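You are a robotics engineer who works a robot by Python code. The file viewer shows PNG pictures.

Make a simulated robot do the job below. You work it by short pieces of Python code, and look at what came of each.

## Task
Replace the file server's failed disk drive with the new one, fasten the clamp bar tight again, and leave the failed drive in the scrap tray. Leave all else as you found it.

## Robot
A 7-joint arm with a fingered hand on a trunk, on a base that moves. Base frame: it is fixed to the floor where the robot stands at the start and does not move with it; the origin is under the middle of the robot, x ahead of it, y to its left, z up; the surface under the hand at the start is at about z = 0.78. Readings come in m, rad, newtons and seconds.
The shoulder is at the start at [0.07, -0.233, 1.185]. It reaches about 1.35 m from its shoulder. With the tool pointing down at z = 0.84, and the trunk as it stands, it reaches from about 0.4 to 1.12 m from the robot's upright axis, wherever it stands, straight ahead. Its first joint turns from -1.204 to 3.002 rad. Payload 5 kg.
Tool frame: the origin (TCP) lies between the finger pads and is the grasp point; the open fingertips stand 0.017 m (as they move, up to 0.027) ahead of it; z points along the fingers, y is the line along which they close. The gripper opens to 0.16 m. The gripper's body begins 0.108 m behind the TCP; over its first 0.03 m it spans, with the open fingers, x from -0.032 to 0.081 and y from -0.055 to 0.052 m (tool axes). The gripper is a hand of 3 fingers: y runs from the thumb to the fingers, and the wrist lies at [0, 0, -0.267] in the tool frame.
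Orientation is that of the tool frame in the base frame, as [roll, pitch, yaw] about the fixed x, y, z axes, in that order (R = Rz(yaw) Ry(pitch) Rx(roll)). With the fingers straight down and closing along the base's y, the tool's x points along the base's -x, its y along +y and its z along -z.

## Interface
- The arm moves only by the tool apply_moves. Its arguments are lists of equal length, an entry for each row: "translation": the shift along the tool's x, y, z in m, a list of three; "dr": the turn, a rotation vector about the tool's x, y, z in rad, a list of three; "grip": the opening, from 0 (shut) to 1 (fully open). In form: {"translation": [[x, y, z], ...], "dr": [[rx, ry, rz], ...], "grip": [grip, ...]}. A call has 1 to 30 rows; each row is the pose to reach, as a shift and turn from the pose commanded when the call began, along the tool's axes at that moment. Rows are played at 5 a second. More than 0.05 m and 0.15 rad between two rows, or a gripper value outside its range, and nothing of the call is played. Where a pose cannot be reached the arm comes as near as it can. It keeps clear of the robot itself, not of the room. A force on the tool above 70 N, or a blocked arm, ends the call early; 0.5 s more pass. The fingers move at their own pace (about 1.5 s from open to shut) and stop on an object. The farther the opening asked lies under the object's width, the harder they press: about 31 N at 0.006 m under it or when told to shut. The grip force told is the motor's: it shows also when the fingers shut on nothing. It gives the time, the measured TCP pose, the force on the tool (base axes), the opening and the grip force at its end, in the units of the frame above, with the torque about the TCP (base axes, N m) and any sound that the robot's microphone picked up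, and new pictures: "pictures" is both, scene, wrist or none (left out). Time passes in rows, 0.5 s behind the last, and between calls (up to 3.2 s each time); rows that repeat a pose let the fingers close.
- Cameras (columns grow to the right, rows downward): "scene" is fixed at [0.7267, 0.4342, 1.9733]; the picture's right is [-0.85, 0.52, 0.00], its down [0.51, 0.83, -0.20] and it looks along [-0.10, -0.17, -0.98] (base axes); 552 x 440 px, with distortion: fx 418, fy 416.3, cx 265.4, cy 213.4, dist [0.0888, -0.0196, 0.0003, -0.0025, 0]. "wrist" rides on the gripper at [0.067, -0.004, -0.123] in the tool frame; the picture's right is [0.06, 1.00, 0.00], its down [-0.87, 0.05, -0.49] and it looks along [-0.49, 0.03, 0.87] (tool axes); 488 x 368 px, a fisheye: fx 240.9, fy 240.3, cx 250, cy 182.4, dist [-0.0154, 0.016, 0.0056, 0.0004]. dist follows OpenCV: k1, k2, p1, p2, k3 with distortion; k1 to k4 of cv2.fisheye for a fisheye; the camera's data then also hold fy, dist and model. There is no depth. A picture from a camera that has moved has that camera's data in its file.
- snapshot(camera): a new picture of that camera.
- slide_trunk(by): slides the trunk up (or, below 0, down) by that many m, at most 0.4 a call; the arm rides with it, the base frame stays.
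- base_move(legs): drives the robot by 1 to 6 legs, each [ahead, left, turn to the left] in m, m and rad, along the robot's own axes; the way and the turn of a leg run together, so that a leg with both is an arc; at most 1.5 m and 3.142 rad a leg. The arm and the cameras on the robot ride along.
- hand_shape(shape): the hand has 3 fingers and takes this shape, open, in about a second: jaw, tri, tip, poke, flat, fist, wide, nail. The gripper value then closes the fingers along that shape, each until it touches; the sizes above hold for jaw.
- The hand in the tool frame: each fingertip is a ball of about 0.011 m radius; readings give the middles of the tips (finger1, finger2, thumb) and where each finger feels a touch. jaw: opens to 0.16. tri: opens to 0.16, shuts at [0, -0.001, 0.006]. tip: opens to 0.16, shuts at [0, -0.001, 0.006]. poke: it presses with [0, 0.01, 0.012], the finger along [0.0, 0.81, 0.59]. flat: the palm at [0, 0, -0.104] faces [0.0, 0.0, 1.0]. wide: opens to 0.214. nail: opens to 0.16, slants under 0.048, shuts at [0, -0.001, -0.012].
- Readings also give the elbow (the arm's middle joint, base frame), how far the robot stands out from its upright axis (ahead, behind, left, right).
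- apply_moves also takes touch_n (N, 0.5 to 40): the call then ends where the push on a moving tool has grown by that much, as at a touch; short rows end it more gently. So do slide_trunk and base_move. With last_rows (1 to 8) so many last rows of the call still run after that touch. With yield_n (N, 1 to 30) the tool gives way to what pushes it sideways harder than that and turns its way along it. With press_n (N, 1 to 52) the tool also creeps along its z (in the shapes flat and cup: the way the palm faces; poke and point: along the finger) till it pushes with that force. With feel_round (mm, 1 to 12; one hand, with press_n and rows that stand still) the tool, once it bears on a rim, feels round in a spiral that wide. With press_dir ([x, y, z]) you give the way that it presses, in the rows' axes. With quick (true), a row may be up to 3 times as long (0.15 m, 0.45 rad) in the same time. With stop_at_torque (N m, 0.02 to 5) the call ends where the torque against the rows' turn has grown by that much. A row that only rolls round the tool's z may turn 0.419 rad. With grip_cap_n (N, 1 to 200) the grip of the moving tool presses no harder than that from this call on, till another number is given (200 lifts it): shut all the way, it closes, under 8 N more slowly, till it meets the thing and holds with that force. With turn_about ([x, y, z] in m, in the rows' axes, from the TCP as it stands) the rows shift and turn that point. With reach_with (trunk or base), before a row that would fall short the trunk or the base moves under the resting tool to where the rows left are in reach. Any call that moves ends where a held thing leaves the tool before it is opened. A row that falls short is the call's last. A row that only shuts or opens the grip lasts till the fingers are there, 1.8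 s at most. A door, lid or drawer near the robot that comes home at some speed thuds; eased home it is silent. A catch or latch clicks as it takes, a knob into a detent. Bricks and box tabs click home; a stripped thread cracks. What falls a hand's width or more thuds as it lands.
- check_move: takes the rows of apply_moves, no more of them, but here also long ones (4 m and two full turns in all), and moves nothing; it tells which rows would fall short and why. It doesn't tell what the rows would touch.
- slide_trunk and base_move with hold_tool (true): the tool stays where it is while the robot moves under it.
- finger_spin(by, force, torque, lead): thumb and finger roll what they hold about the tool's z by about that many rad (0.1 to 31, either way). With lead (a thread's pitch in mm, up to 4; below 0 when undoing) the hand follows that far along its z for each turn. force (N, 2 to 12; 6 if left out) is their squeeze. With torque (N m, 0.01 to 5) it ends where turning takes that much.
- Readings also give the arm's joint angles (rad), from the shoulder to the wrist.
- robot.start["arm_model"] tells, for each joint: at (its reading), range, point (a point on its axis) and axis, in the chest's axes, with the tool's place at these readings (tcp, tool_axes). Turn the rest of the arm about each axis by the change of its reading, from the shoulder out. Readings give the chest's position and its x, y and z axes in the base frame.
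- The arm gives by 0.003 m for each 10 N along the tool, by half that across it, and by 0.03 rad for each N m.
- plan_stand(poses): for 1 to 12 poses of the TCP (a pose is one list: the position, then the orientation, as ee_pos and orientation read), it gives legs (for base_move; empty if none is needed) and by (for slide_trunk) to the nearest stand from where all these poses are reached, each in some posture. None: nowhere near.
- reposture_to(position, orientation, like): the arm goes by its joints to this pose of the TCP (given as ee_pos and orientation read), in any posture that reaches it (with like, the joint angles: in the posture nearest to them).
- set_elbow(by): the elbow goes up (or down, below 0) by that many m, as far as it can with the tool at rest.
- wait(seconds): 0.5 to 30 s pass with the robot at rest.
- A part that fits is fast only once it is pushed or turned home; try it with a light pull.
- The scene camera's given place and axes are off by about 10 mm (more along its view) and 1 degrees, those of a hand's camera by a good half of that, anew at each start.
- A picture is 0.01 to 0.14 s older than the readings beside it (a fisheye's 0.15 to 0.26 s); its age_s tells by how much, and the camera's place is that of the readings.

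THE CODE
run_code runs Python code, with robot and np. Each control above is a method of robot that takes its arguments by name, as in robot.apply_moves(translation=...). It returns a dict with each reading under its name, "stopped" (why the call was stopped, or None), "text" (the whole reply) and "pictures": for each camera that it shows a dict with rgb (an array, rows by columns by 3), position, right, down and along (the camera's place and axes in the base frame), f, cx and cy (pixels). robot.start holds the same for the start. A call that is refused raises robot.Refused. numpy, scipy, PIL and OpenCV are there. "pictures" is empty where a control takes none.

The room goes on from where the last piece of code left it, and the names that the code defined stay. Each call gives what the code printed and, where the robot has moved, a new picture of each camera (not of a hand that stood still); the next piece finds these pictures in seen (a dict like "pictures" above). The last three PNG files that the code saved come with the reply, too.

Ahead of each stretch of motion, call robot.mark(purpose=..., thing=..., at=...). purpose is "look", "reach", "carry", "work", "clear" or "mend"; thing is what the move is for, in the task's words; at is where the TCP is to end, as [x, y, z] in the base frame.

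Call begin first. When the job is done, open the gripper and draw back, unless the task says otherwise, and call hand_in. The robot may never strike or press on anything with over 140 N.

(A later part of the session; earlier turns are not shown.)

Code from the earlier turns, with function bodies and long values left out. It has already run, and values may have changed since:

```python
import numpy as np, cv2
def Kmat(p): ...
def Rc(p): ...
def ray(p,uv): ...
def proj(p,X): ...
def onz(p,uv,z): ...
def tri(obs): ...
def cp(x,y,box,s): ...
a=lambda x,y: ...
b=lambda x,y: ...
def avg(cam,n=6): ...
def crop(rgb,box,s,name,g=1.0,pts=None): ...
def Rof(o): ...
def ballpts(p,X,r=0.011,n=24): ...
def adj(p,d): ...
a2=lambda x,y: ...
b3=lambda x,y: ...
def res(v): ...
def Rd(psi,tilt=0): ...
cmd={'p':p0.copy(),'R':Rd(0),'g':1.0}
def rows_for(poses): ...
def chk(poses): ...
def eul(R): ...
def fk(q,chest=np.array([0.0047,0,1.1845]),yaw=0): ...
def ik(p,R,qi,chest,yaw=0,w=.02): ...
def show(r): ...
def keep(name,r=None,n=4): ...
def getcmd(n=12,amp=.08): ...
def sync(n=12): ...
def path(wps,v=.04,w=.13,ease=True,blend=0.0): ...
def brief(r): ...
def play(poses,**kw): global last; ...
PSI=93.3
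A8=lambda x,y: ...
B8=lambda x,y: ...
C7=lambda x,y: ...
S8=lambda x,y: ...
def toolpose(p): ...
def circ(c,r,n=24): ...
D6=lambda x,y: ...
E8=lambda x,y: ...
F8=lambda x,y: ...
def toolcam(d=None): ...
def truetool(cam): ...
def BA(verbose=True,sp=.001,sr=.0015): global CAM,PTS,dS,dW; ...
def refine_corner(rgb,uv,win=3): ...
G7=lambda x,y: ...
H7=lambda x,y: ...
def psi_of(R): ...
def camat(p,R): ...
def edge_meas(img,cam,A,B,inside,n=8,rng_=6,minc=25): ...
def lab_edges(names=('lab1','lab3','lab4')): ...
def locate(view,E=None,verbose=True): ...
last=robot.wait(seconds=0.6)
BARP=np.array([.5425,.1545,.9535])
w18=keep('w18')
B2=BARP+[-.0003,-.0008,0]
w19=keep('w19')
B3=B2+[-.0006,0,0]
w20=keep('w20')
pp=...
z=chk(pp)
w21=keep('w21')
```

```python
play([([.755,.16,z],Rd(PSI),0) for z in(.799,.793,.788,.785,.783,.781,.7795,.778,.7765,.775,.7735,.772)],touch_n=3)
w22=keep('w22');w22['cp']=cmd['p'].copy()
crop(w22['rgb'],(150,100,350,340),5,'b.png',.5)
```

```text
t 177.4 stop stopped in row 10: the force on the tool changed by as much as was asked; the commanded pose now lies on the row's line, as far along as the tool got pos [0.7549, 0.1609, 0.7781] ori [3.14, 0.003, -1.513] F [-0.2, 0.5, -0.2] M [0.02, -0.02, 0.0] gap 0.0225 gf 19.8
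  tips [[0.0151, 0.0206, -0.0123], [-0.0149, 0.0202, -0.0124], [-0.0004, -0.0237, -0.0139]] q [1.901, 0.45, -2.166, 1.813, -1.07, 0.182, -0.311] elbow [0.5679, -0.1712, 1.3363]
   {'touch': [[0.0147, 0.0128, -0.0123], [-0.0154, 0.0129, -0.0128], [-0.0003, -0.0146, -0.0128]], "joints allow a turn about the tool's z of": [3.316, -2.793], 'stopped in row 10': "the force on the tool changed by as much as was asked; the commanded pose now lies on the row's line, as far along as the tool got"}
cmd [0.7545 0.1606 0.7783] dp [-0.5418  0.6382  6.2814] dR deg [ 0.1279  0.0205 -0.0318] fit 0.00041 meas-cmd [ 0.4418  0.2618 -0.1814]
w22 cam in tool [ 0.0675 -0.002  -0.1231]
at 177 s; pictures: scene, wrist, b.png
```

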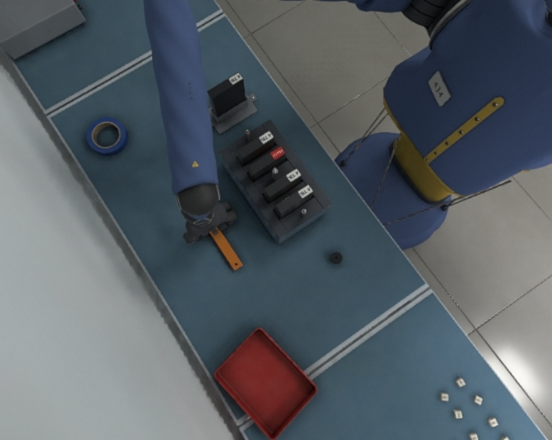

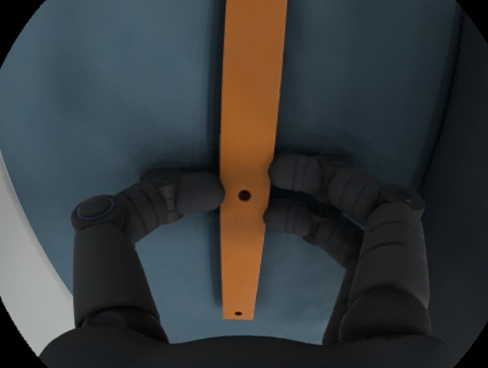

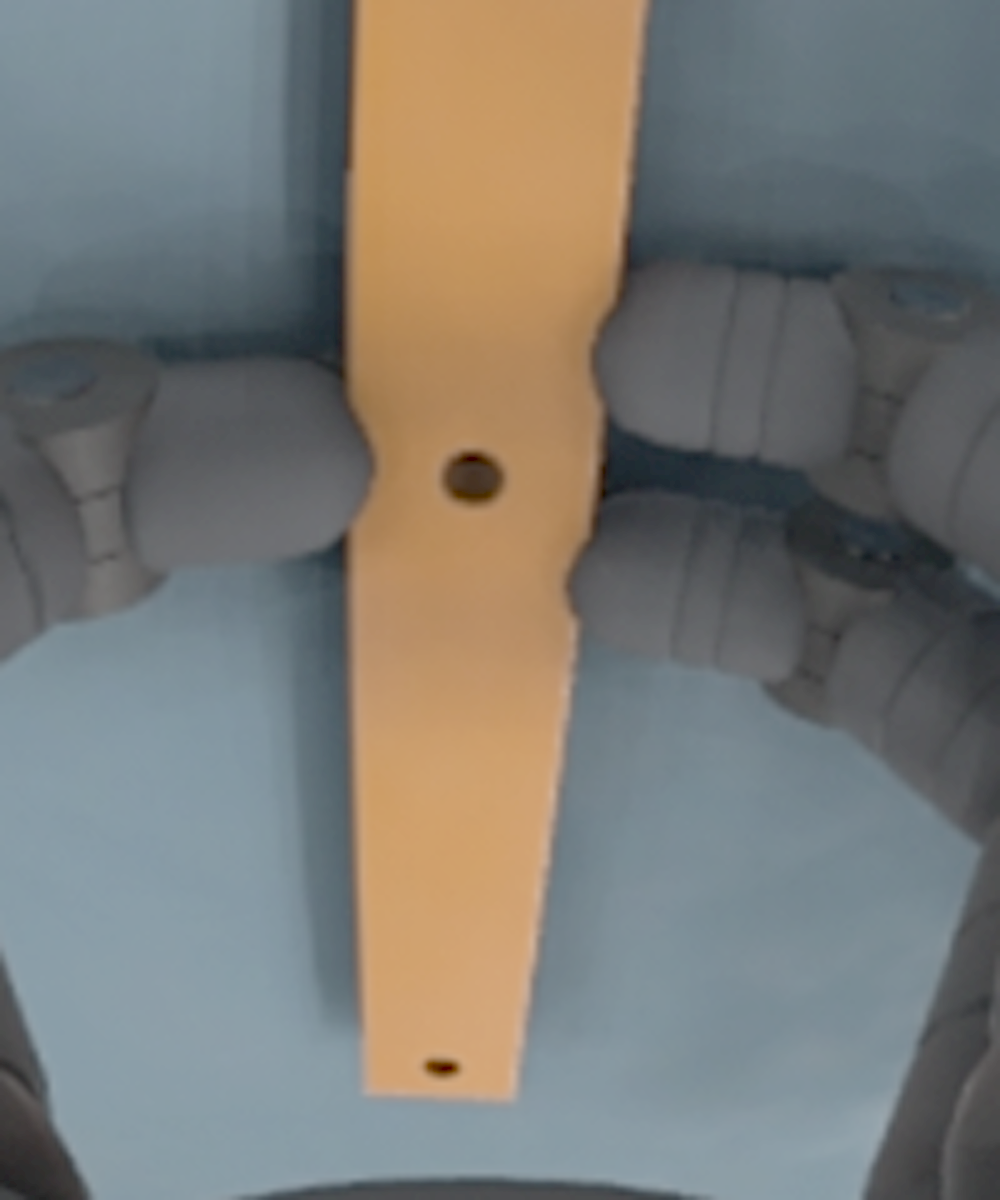

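```python
BARPUT=cmd['p'].copy()
robot.mark(purpose='clear',thing='clamp bar',at=(BARPUT+[0,0,.06]).tolist())
play([(BARPUT,Rd(PSI),.17),(BARPUT,Rd(PSI),.25)]+[(BARPUT+[0,0,dz],Rd(PSI),.25) for dz in(.008,.025,.05,.065,.068)])
w23=keep('w23');w23['cp']=cmd['p'].copy()
crop(w23['rgb'],(150,0,350,300),4,'b.png',.5)
```

```text
t 180.1 stop None pos [0.7537, 0.1606, 0.8475] ori [3.14, 0.005, -1.515] F [-0.8, -0.9, 0.5] M [0.02, 0.0, 0.0] gap 0.0388 gf 0.0
  tips [[0.0147, 0.0299, -0.0127], [-0.0148, 0.0293, -0.0118], [0.0002, -0.0321, -0.013]] q [1.986, 0.464, -2.135, 1.836, -1.122, 0.26, -0.302] elbow [0.5506, -0.1814, 1.3769]
   {"joints allow a turn about the tool's z of": [3.316, -2.793]}
w23 cam in tool [ 0.0661 -0.0029 -0.1217]
at 180 s; pictures: scene, wrist, b.png
```

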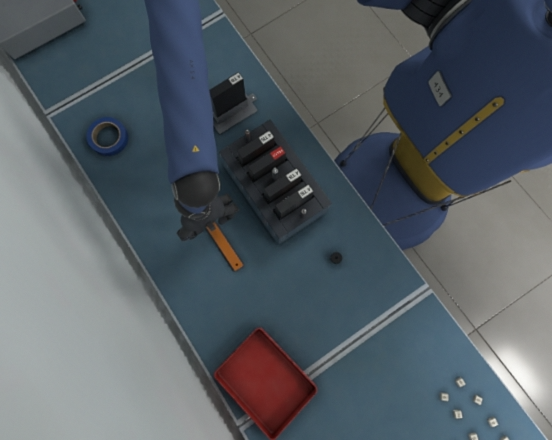

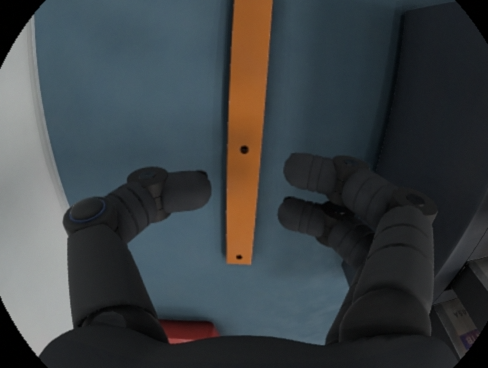

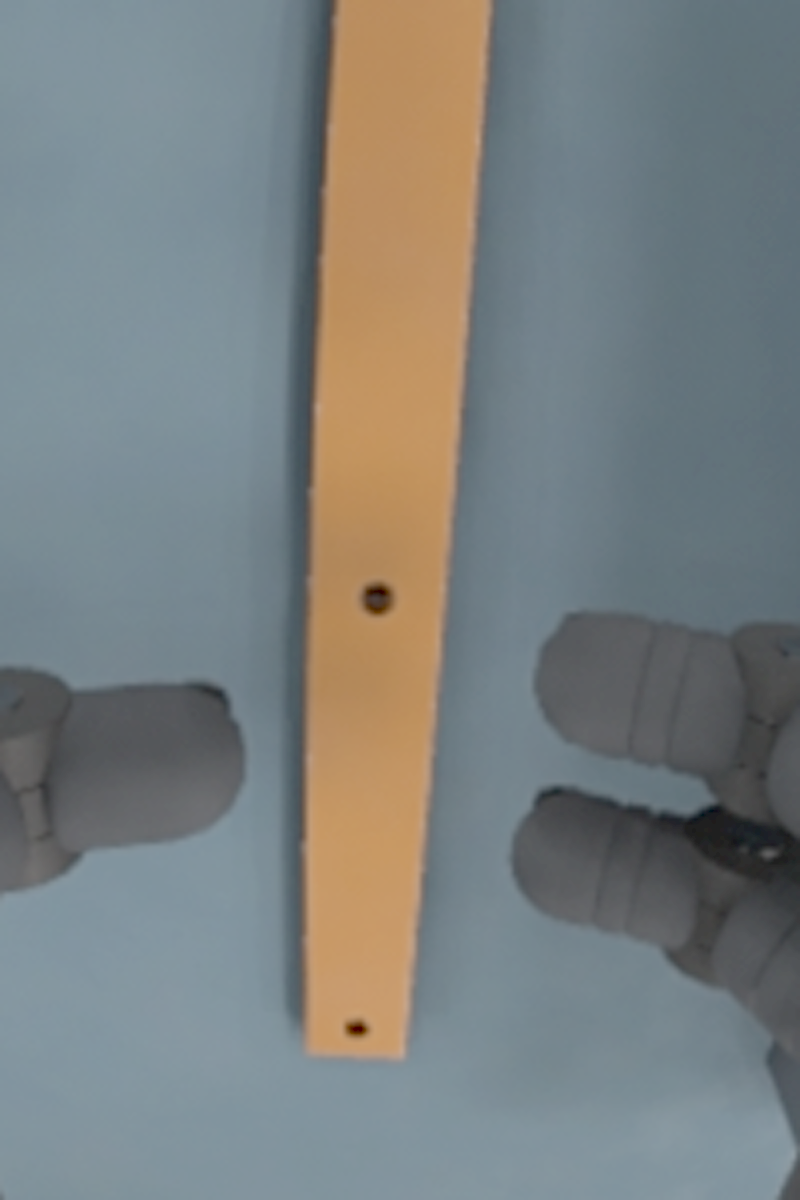

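```python
DRV=np.array([.5438,.1199])
robot.mark(purpose='reach',thing='failed drive',at=[.5438,.1199,.936])
last=robot.hand_shape(shape='jaw');cmd['g']=1.0
pp=path([([.755,.155,.97],Rd(PSI),.95),([.70,.14,1.03],Rd(PSI),.88),([.56,.121,1.03],Rd(PSI),.78),([.5438,.119,1.01],Rd(PSI),.77)],blend=1.0)
pp+=[(np.array([.5438,.119,1.008]),Rd(PSI),.77)]
play(pp)
w24=keep('w24');w24['cp']=cmd['p'].copy();locate(w24)
S24=avg('scene',3)
crop(w24['rgb'],(130,0,370,300),4,'b.png',.5)
```

```text
t 183.9 stop None pos [0.545, 0.118, 1.0087] ori [3.14, 0.003, -1.515] F [-0.5, -0.2, -0.5] M [0.0, -0.01, -0.01] gap 0.1217 gf 0.0
  tips [[0.0146, 0.0701, 0.0072], [-0.0149, 0.0701, 0.0071], [0.0005, -0.0725, 0.0055]] q [2.321, 0.667, -2.033, 2.337, -1.194, 0.433, -0.012] elbow [0.4175, -0.2759, 1.4927]
   {"joints allow a turn about the tool's z of": [2.967, -2.967]}
w24 cam in tool [ 0.0669 -0.0039 -0.1231]
located [0.5447 0.1192 1.0089] n 72 rms 0.22 vs cam [0.1 1.  0.1] vs ee [-0.3  1.2  0.2] vs cmd [0.9 0.2 0.9] psi 93.35 z axis [-0.0018  0.0035 -1.    ]
at 184 s; pictures: scene, wrist, b.png
```

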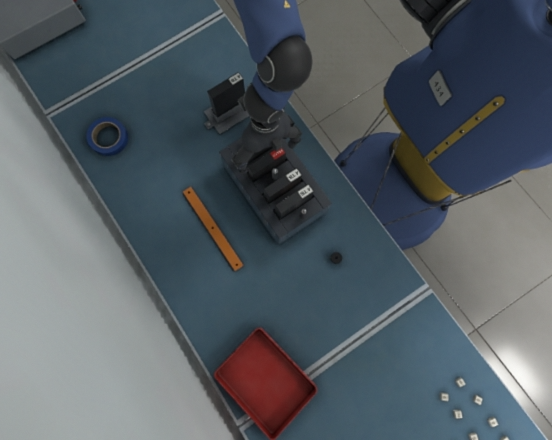

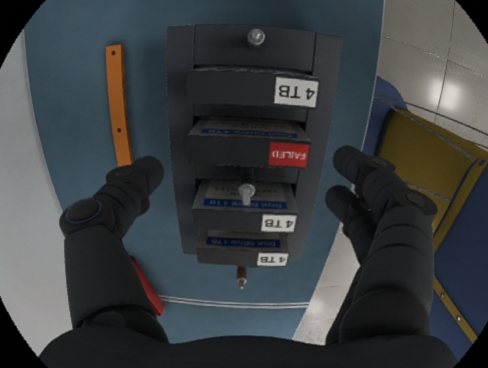

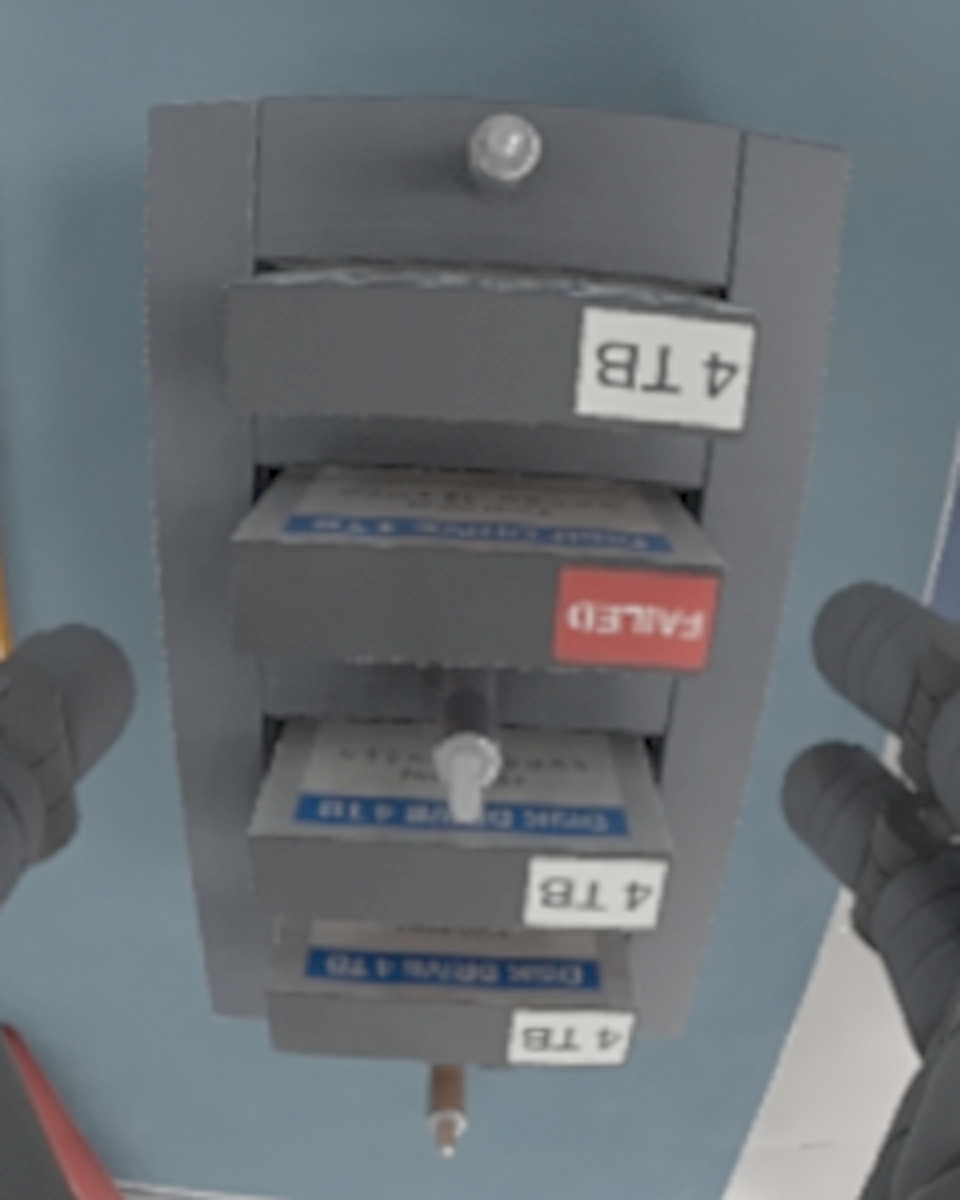

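```python
crop(w24['rgb'],(175,105,325,215),9,'a.png',.45)
crop(w24['rgb'],(225,15,290,65),14,'b.png',.6)
crop(w24['rgb'],(215,245,275,300),14,'c.png',.6)
```

```text
at 184 s; pictures: a.png, b.png, c.png
```

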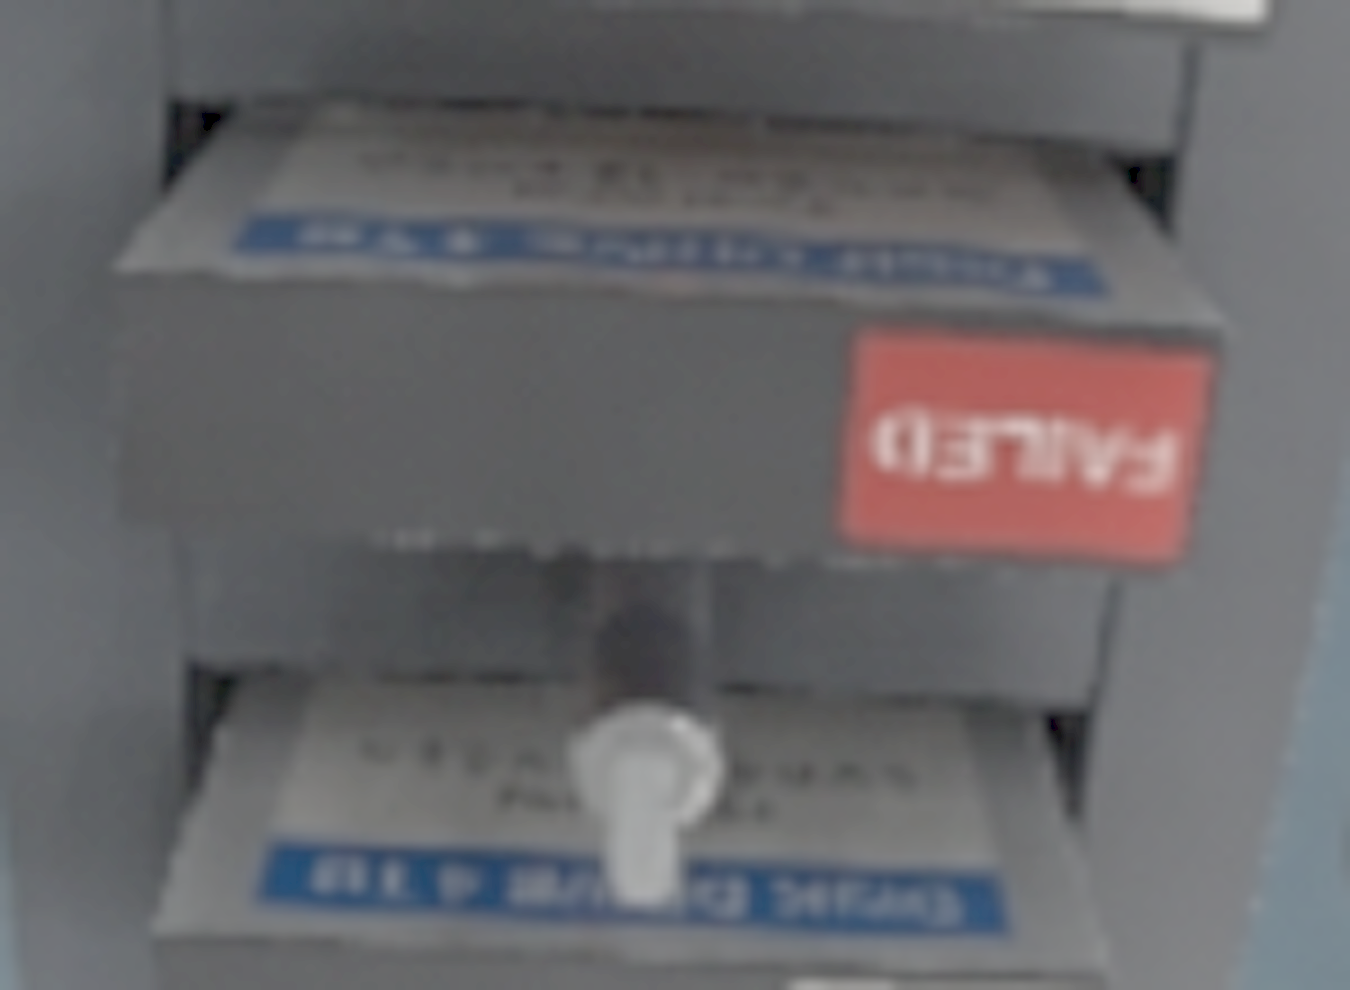

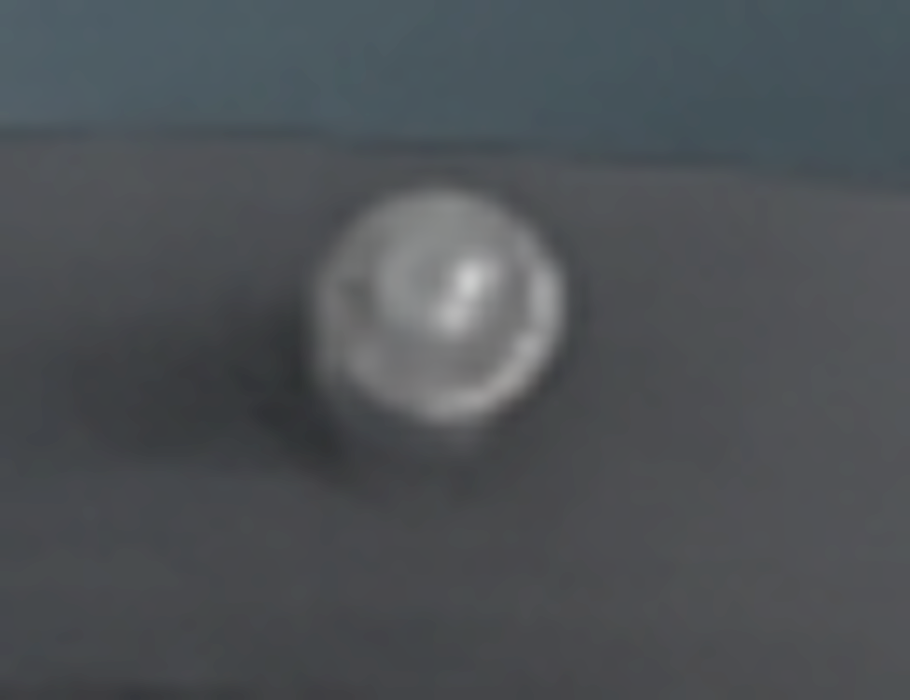

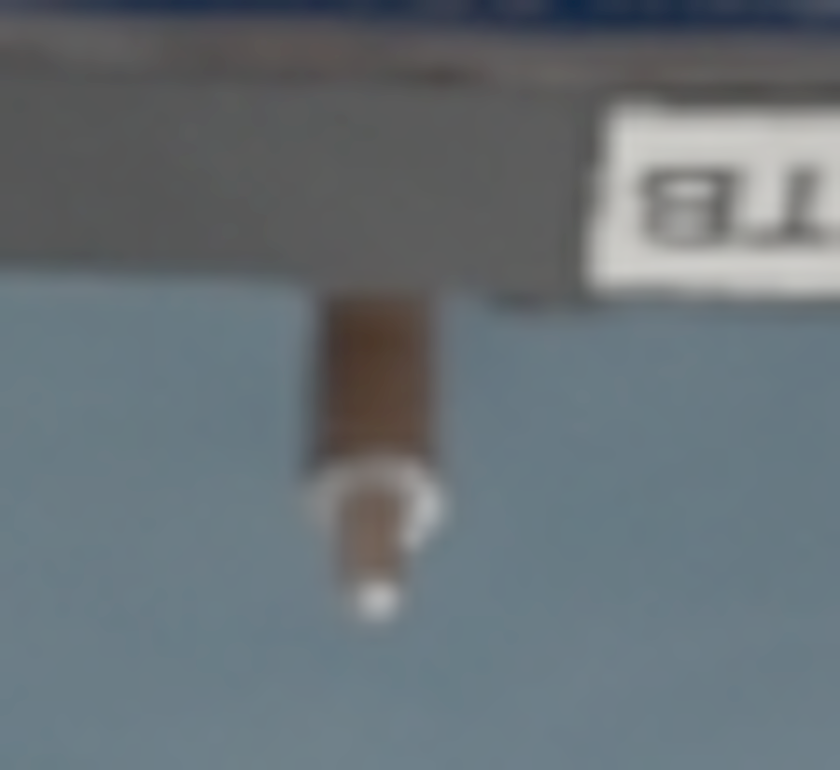

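```python
I9=lambda x,y:cp(x,y,(175,105),9);c24=w24['cam']
TH=np.radians(3.25);U=np.array([np.cos(TH),np.sin(TH),0]);V=np.array([-np.sin(TH),np.cos(TH),0])
C0=(PTS['pinL']+PTS['pinR'])/2;print('C0',C0,np.degrees(np.arctan2(*( (PTS['pinL']-PTS['pinR'])[:2]*[-1,1]))))
def uv_(X):
    X=np.atleast_2d(X)-C0;return (np.c_[X@U,X@V]*1000).round(1)
print('top corners',uv_(onz(c24,[I9(113,270),I9(1225,327),I9(1187,585),I9(120,523),I9(660,292),I9(650,556)],.9593)))
print('slot corners',uv_(onz(c24,[I9(168,100),I9(1180,157),I9(190,665),I9(1090,712)],.906)))
print('drive at box top',uv_(onz(c24,[I9(232,105),I9(1118,158)],.906)))
for z in(.958,.96,.962,.964):
    print(z,'shoulders',uv_(onz(c24,[I9(648,765),cp(440,305,(225,15),14),cp(376,505,(215,245),14)],z)).tolist())
for z in(.976,.978,.98):print(z,'stud top',uv_(onz(c24,I9(641,877),z)))
for z in(.97,.972,.974):print(z,'pin tip',uv_(onz(c24,cp(374,600,(215,245),14),z)))
```

```text
C0 [0.5417 0.1558 0.9703] 3.1855111316179996
top corners [[ 49.8 -49.1]
 [-50.  -49.1]
 [-50.5 -23.1]
 [ 50.4 -24.2]
 [  1.  -48.8]
 [  0.5 -23.1]]
slot corners [[ 56.4 -52. ]
 [-57.4 -51.6]
 [ 56.3  19.9]
 [-56.7  20.6]]
drive at box top [[ 49.  -51.5]
 [-50.3 -50.8]]
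0.958 shoulders [[-0.4, 0.2], [-0.5, -127.6], [-0.3, 130.2]]
0.96 shoulders [[-0.4, -1.0], [-0.5, -127.4], [-0.3, 127.6]]
0.962 shoulders [[-0.4, -2.2], [-0.5, -127.2], [-0.3, 124.9]]
0.964 shoulders [[-0.3, -3.4], [-0.4, -127.0], [-0.2, 122.3]]
0.976 stud top [[0.  1.4]]
0.978 stud top [[0.  0.1]]
0.98 stud top [[ 0.1 -1.2]]
0.97 pin tip [[ -0.4 128.1]]
0.972 pin tip [[ -0.3 125.4]]
0.974 pin tip [[ -0.3 122.6]]
at 184 s; pictures: none, as the robot has not moved
```

```python
DP=np.array([.5438,.1190,.936])
pp=[(DP+[0,0,dz],Rd(PSI),g) for dz,g in((.058,.77),(.038,.75),(.02,.73),(.008,.72),(.002,.71),(0,.70),(0,.5),(0,.5),(0,.5),(0,.5))]
play(pp,grip_cap_n=200)
w25=keep('w25');w25['cp']=cmd['p'].copy();locate(w25,lab_edges(('lab1','lab4')))
crop(w25['rgb'],(100,40,400,330),4,'b.png',.5)
```

```text
t 186.7 stop None pos [0.5449, 0.1192, 0.9359] ori [-3.141, 0.008, -1.525] F [2.8, 3.2, -0.5] M [0.15, -0.07, -0.26] gap 0.0886 gf 30.8
  tips [[0.0152, 0.0535, 0.0054], [-0.0148, 0.0532, 0.007], [0.0004, -0.0576, 0.0052]] q [2.215, 0.653, -2.091, 2.36, -1.141, 0.278, 0.016] elbow [0.4523, -0.2731, 1.4528]
   {'mean force': [2.02, 2.1, 0.37], 'touch': [[0.0134, 0.0517, 0.0016], [-0.0134, 0.0517, 0.0051], [0.0013, -0.0489, 0.0051]], "joints allow a turn about the tool's z of": [2.967, -2.967]}
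w25 cam in tool [ 0.0661 -0.0038 -0.123 ]
located [0.5453 0.1202 0.9371] n 48 rms 0.31 vs cam [0.8 0.  1.2] vs ee [0.4 1.  1.2] vs cmd [1.5 1.2 1.1] psi 92.8 z axis [ 0.0006  0.0076 -1.    ]
at 187 s; pictures: scene, wrist, b.png
```

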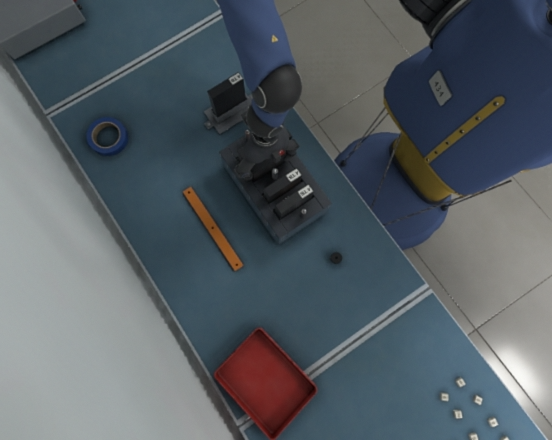

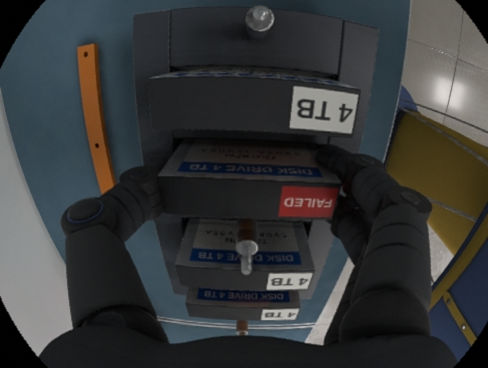

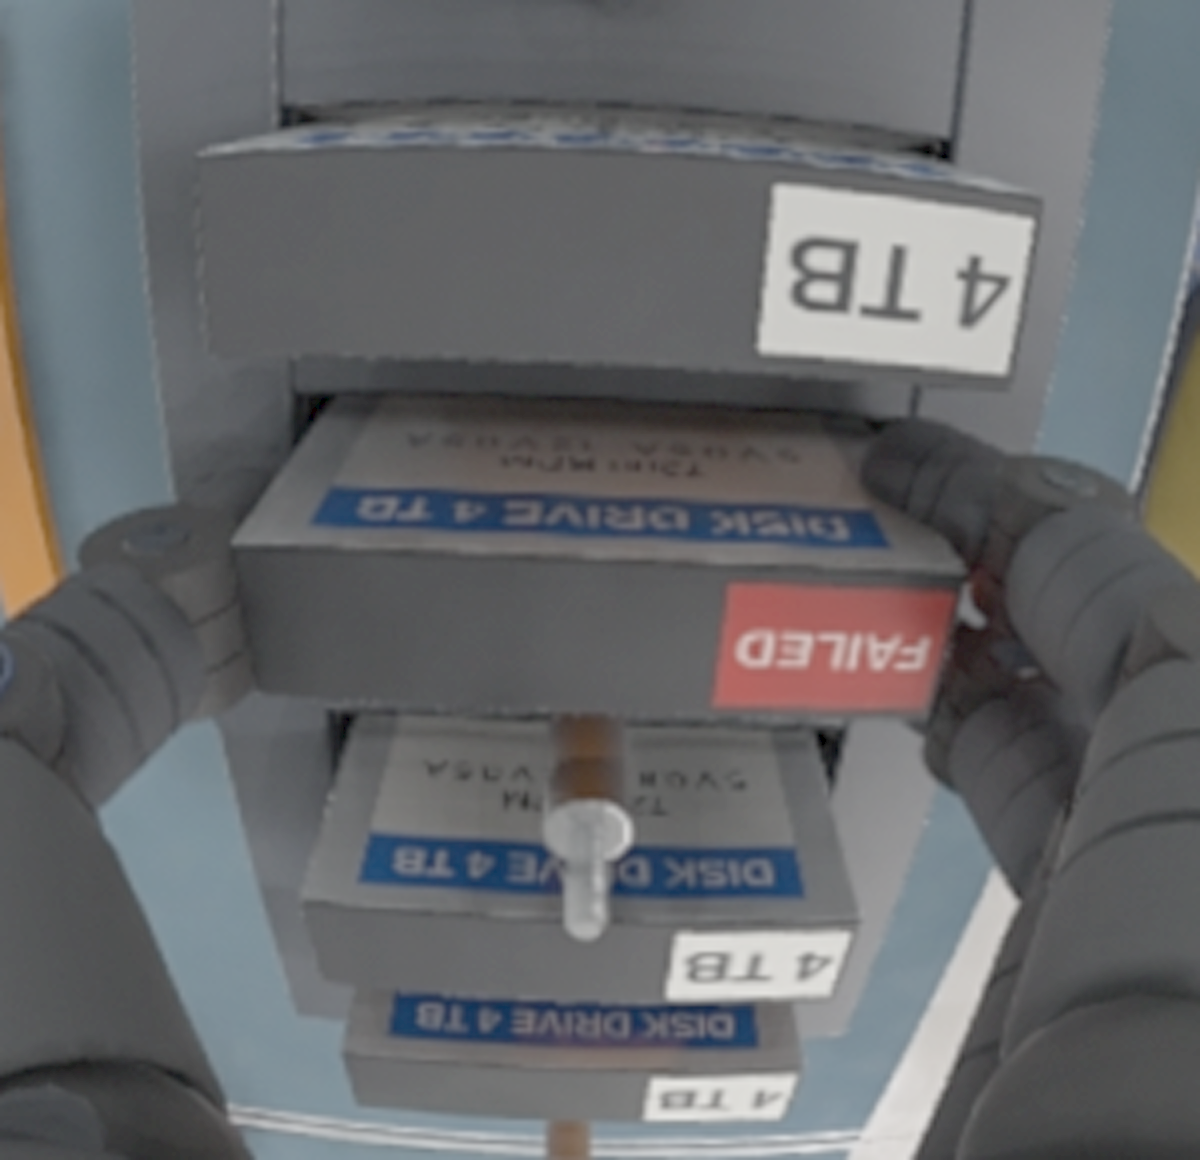

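```python
tc=toolcam();T=np.array(last['fingertips'])
p,R=w25['tp'],w25['tR']
def box_pts(u,v,zs):return np.array([C0+a*U+b*V+[0,0,z-C0[2]] for a in u for b in v for z in zs])
E=box_pts([-.05,.05],[-.049,-.023],np.arange(.906,.96,.0089))
print((E[[3,9,15,21]]-p)@R)
crop(w25['rgb'],(290,120,400,270),9,'a.png',.4,np.r_[ballpts(tc,T[0],.009),ballpts(tc,T[1],.009),proj(w25['cam'],E)])
crop(w24['rgb'],(310,120,420,270),9,'b.png',.4,np.r_[ballpts(tc,w24['tips'][0],.009),ballpts(tc,w24['tips'][1],.009)])
```

```text
[[ 0.0136  0.0515  0.0042]
 [-0.0123  0.0517  0.0133]
 [ 0.0129 -0.0485  0.0221]
 [-0.013  -0.0483  0.0312]]
at 187 s; pictures: a.png, b.png
```

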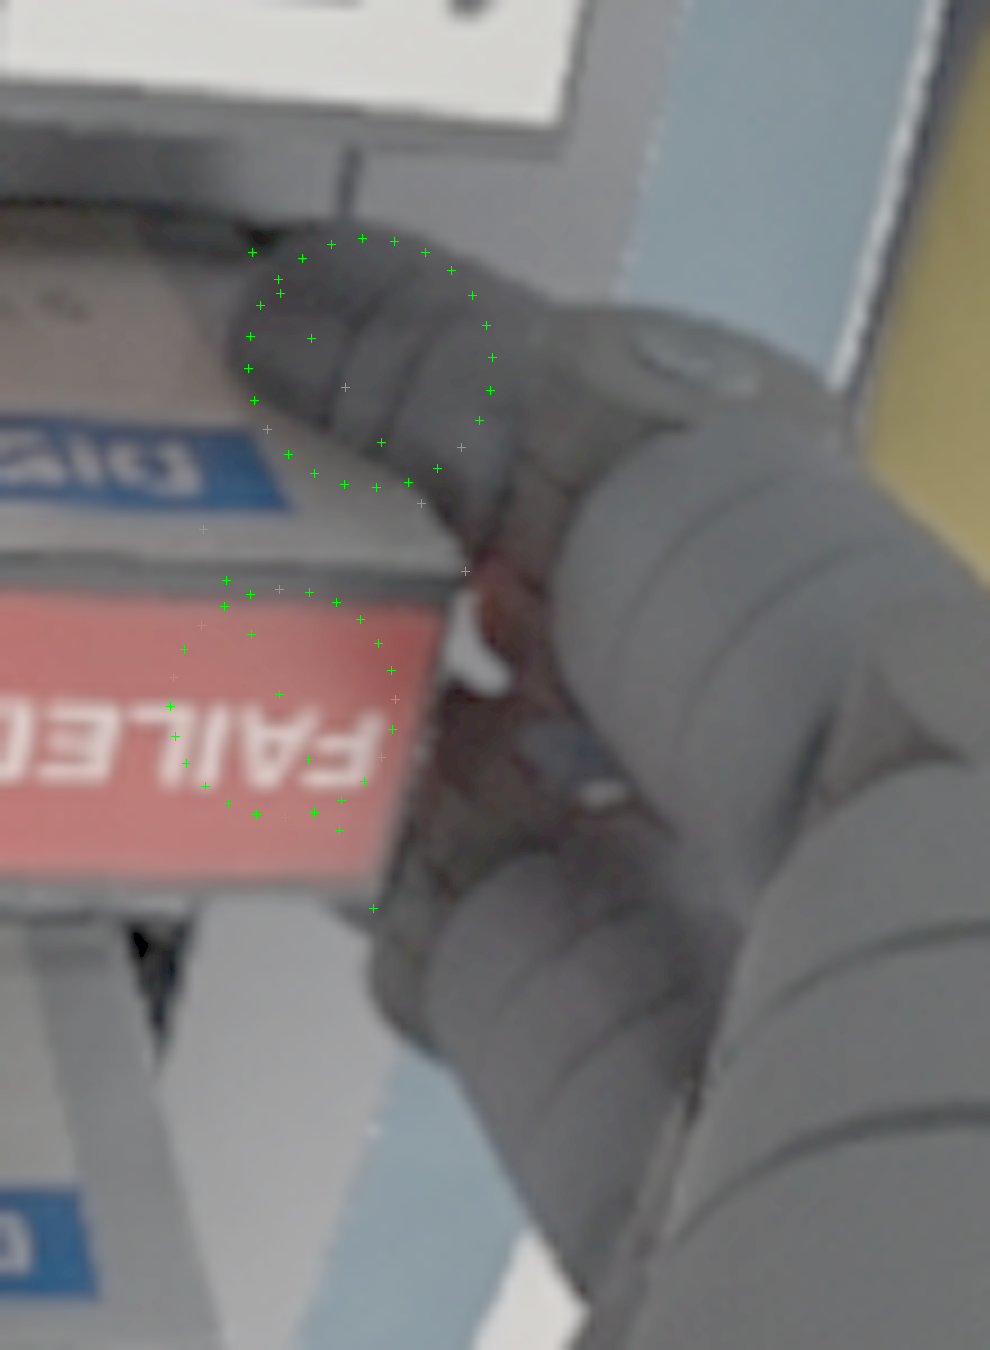

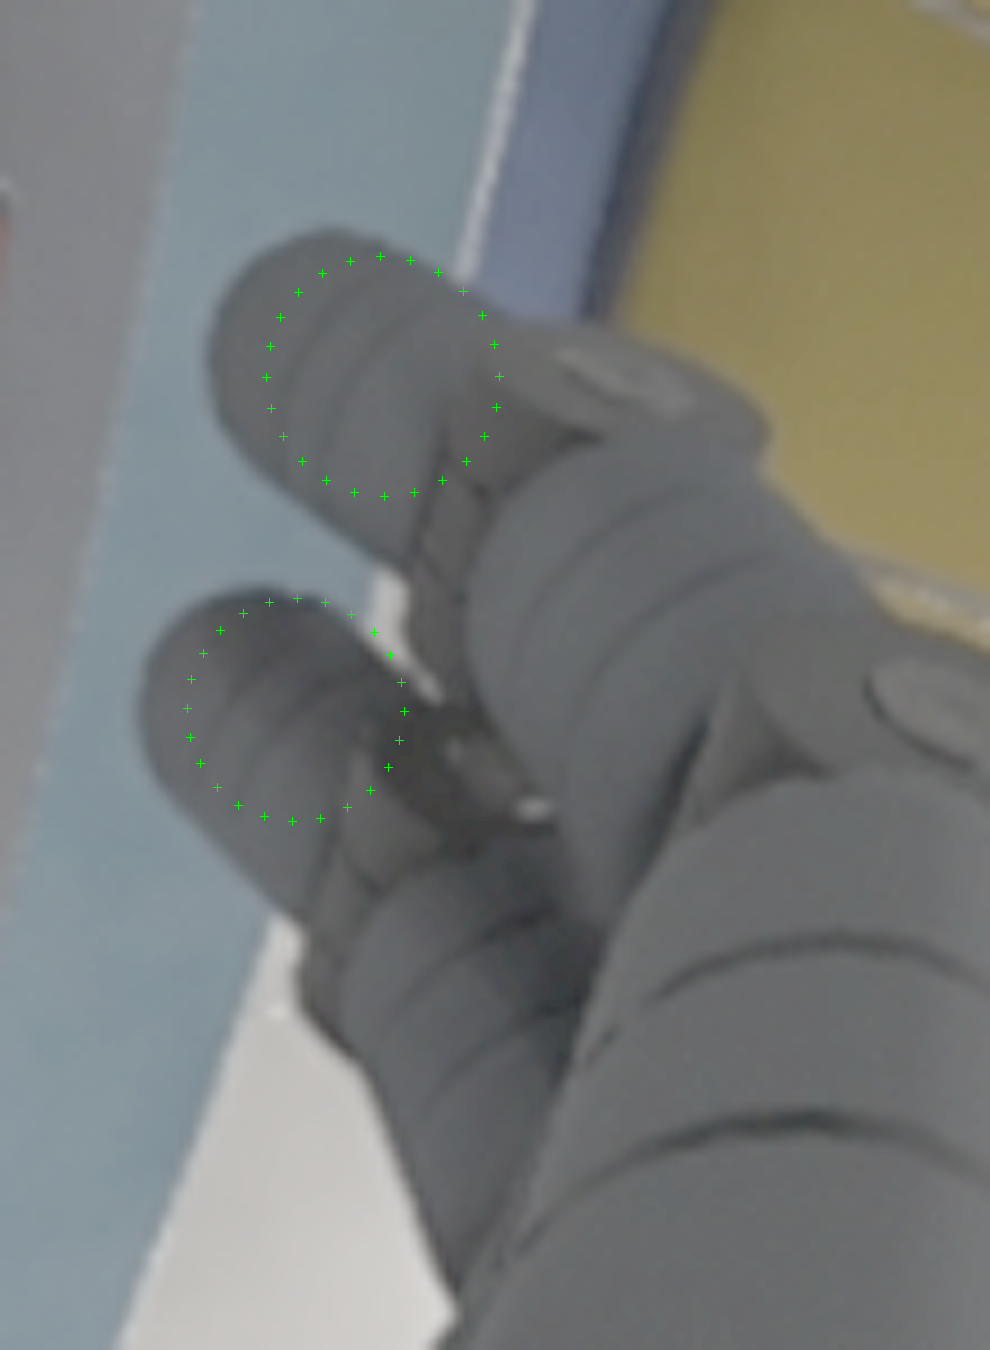

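```python
robot.mark(purpose='work',thing='failed drive',at=[.544,.1196,1.07])
DP2=DP+[.0004,.0007,0];PS2=93.1
play([(DP2+[0,0,dz],Rd(PS2),.5) for dz in(0,.002,.004,.007,.010,.013,.017,.021,.025,.025,.025)],touch_n=40)
w26=keep('w26');w26['cp']=cmd['p'].copy();locate(w26,lab_edges(('lab1','lab4')))
crop(w26['rgb'],(100,40,400,330),4,'b.png',.5)
```

```text
t 189.1 stop None pos [0.5461, 0.1205, 0.9591] ori [-3.139, 0.004, -1.519] F [3.2, 0.3, -6.1] M [0.16, -0.17, -0.11] gap 0.0887 gf 31.4
  tips [[0.0152, 0.0535, 0.0054], [-0.0148, 0.0532, 0.007], [0.0004, -0.0576, 0.0052]] q [2.246, 0.656, -2.065, 2.358, -1.161, 0.325, 0.012] elbow [0.4419, -0.2738, 1.465]
   {'mean force': [1.95, 0.68, -7.04], 'touch': [[0.0129, 0.0507, 0.0026], [-0.0127, 0.0513, 0.0053], [-0.0004, -0.0489, 0.0048]], "joints allow a turn about the tool's z of": [2.967, -2.967], 'heard': 'pop'}
cmd [0.5448 0.1198 0.961 ] dp [0.5571 0.1332 0.0158] dR deg [ 0.0997 -0.1746  0.1485] fit 0.00033 meas-cmd [ 1.3429  0.6668 -1.9158]
w26 cam in tool [ 0.0674 -0.0014 -0.1226]
located [0.5449 0.1208 0.9601] n 48 rms 0.27 vs cam [1.6 0.8 1.4] vs ee [-1.2  0.3  1. ] vs cmd [ 0.1  1.  -0.9] psi 93.12 z axis [ 0.0023  0.0045 -1.    ]
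at 189 s; pictures: scene, wrist, b.png
```

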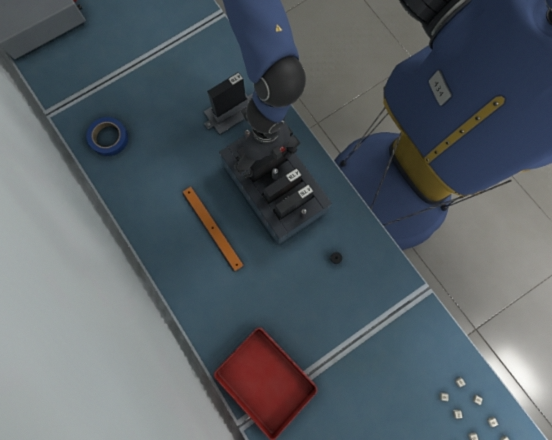

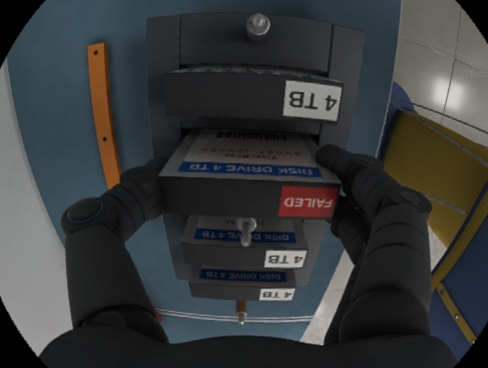

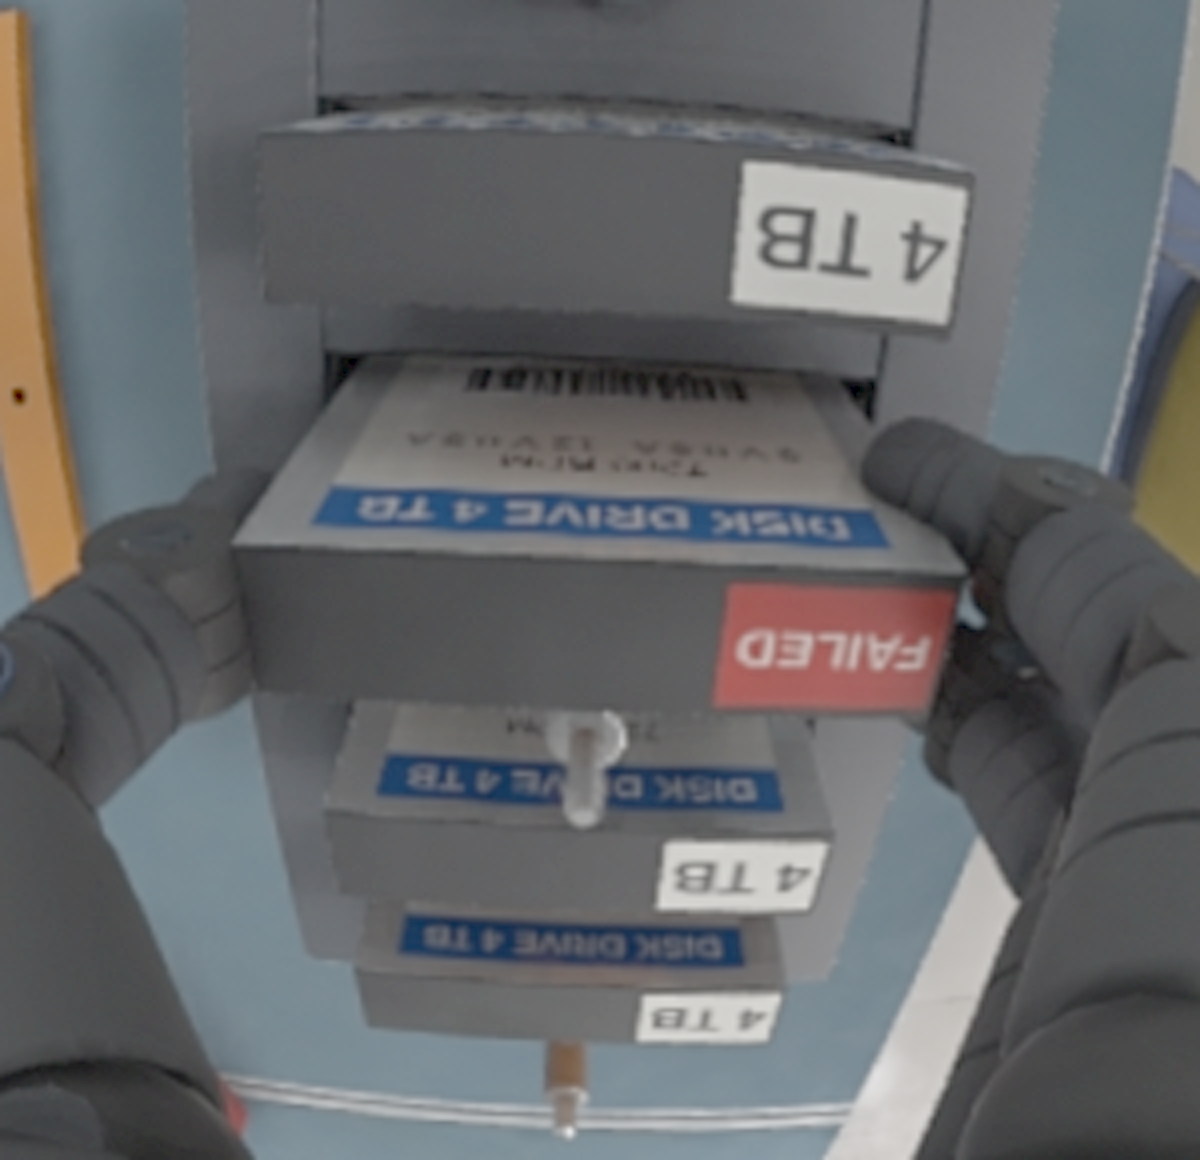

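```python
robot.mark(purpose='carry',thing='failed drive',at=[.845,.55,.86])
DP3=np.array([.5448,.1198,0])
play([(DP3+[0,0,z],Rd(93.2),.5) for z in(.969,.981,.995,1.01,1.025,1.04,1.058,1.078,1.10,1.118,1.128,1.13)])
w27=keep('w27');w27['cp']=cmd['p'].copy()
crop(w27['rgb'],(130,40,370,270),5,'b.png',.5)
S27=avg('scene',4)
crop(S27['rgb'],(205,320,325,440),9,'a.png',.6)
```

```text
t 191.9 stop None pos [0.5451, 0.1193, 1.129] ori [3.137, 0.0, -1.516] F [0.6, 0.0, -5.6] M [0.02, -0.01, -0.02] gap 0.0886 gf 31.6
  tips [[0.0152, 0.0535, 0.0054], [-0.0148, 0.0532, 0.007], [0.0004, -0.0576, 0.0052]] q [2.532, 0.646, -2.035, 2.25, -1.227, 0.679, -0.084] elbow [0.3506, -0.2681, 1.5628]
   {'touch': [[0.0133, 0.0507, 0.0021], [-0.0123, 0.0521, 0.0047], [0.0004, -0.0489, 0.0051]], "joints allow a turn about the tool's z of": [2.967, -2.967]}
w27 cam in tool [ 0.0653 -0.0038 -0.1238]
at 192 s; pictures: scene, wrist, b.png, a.png
```

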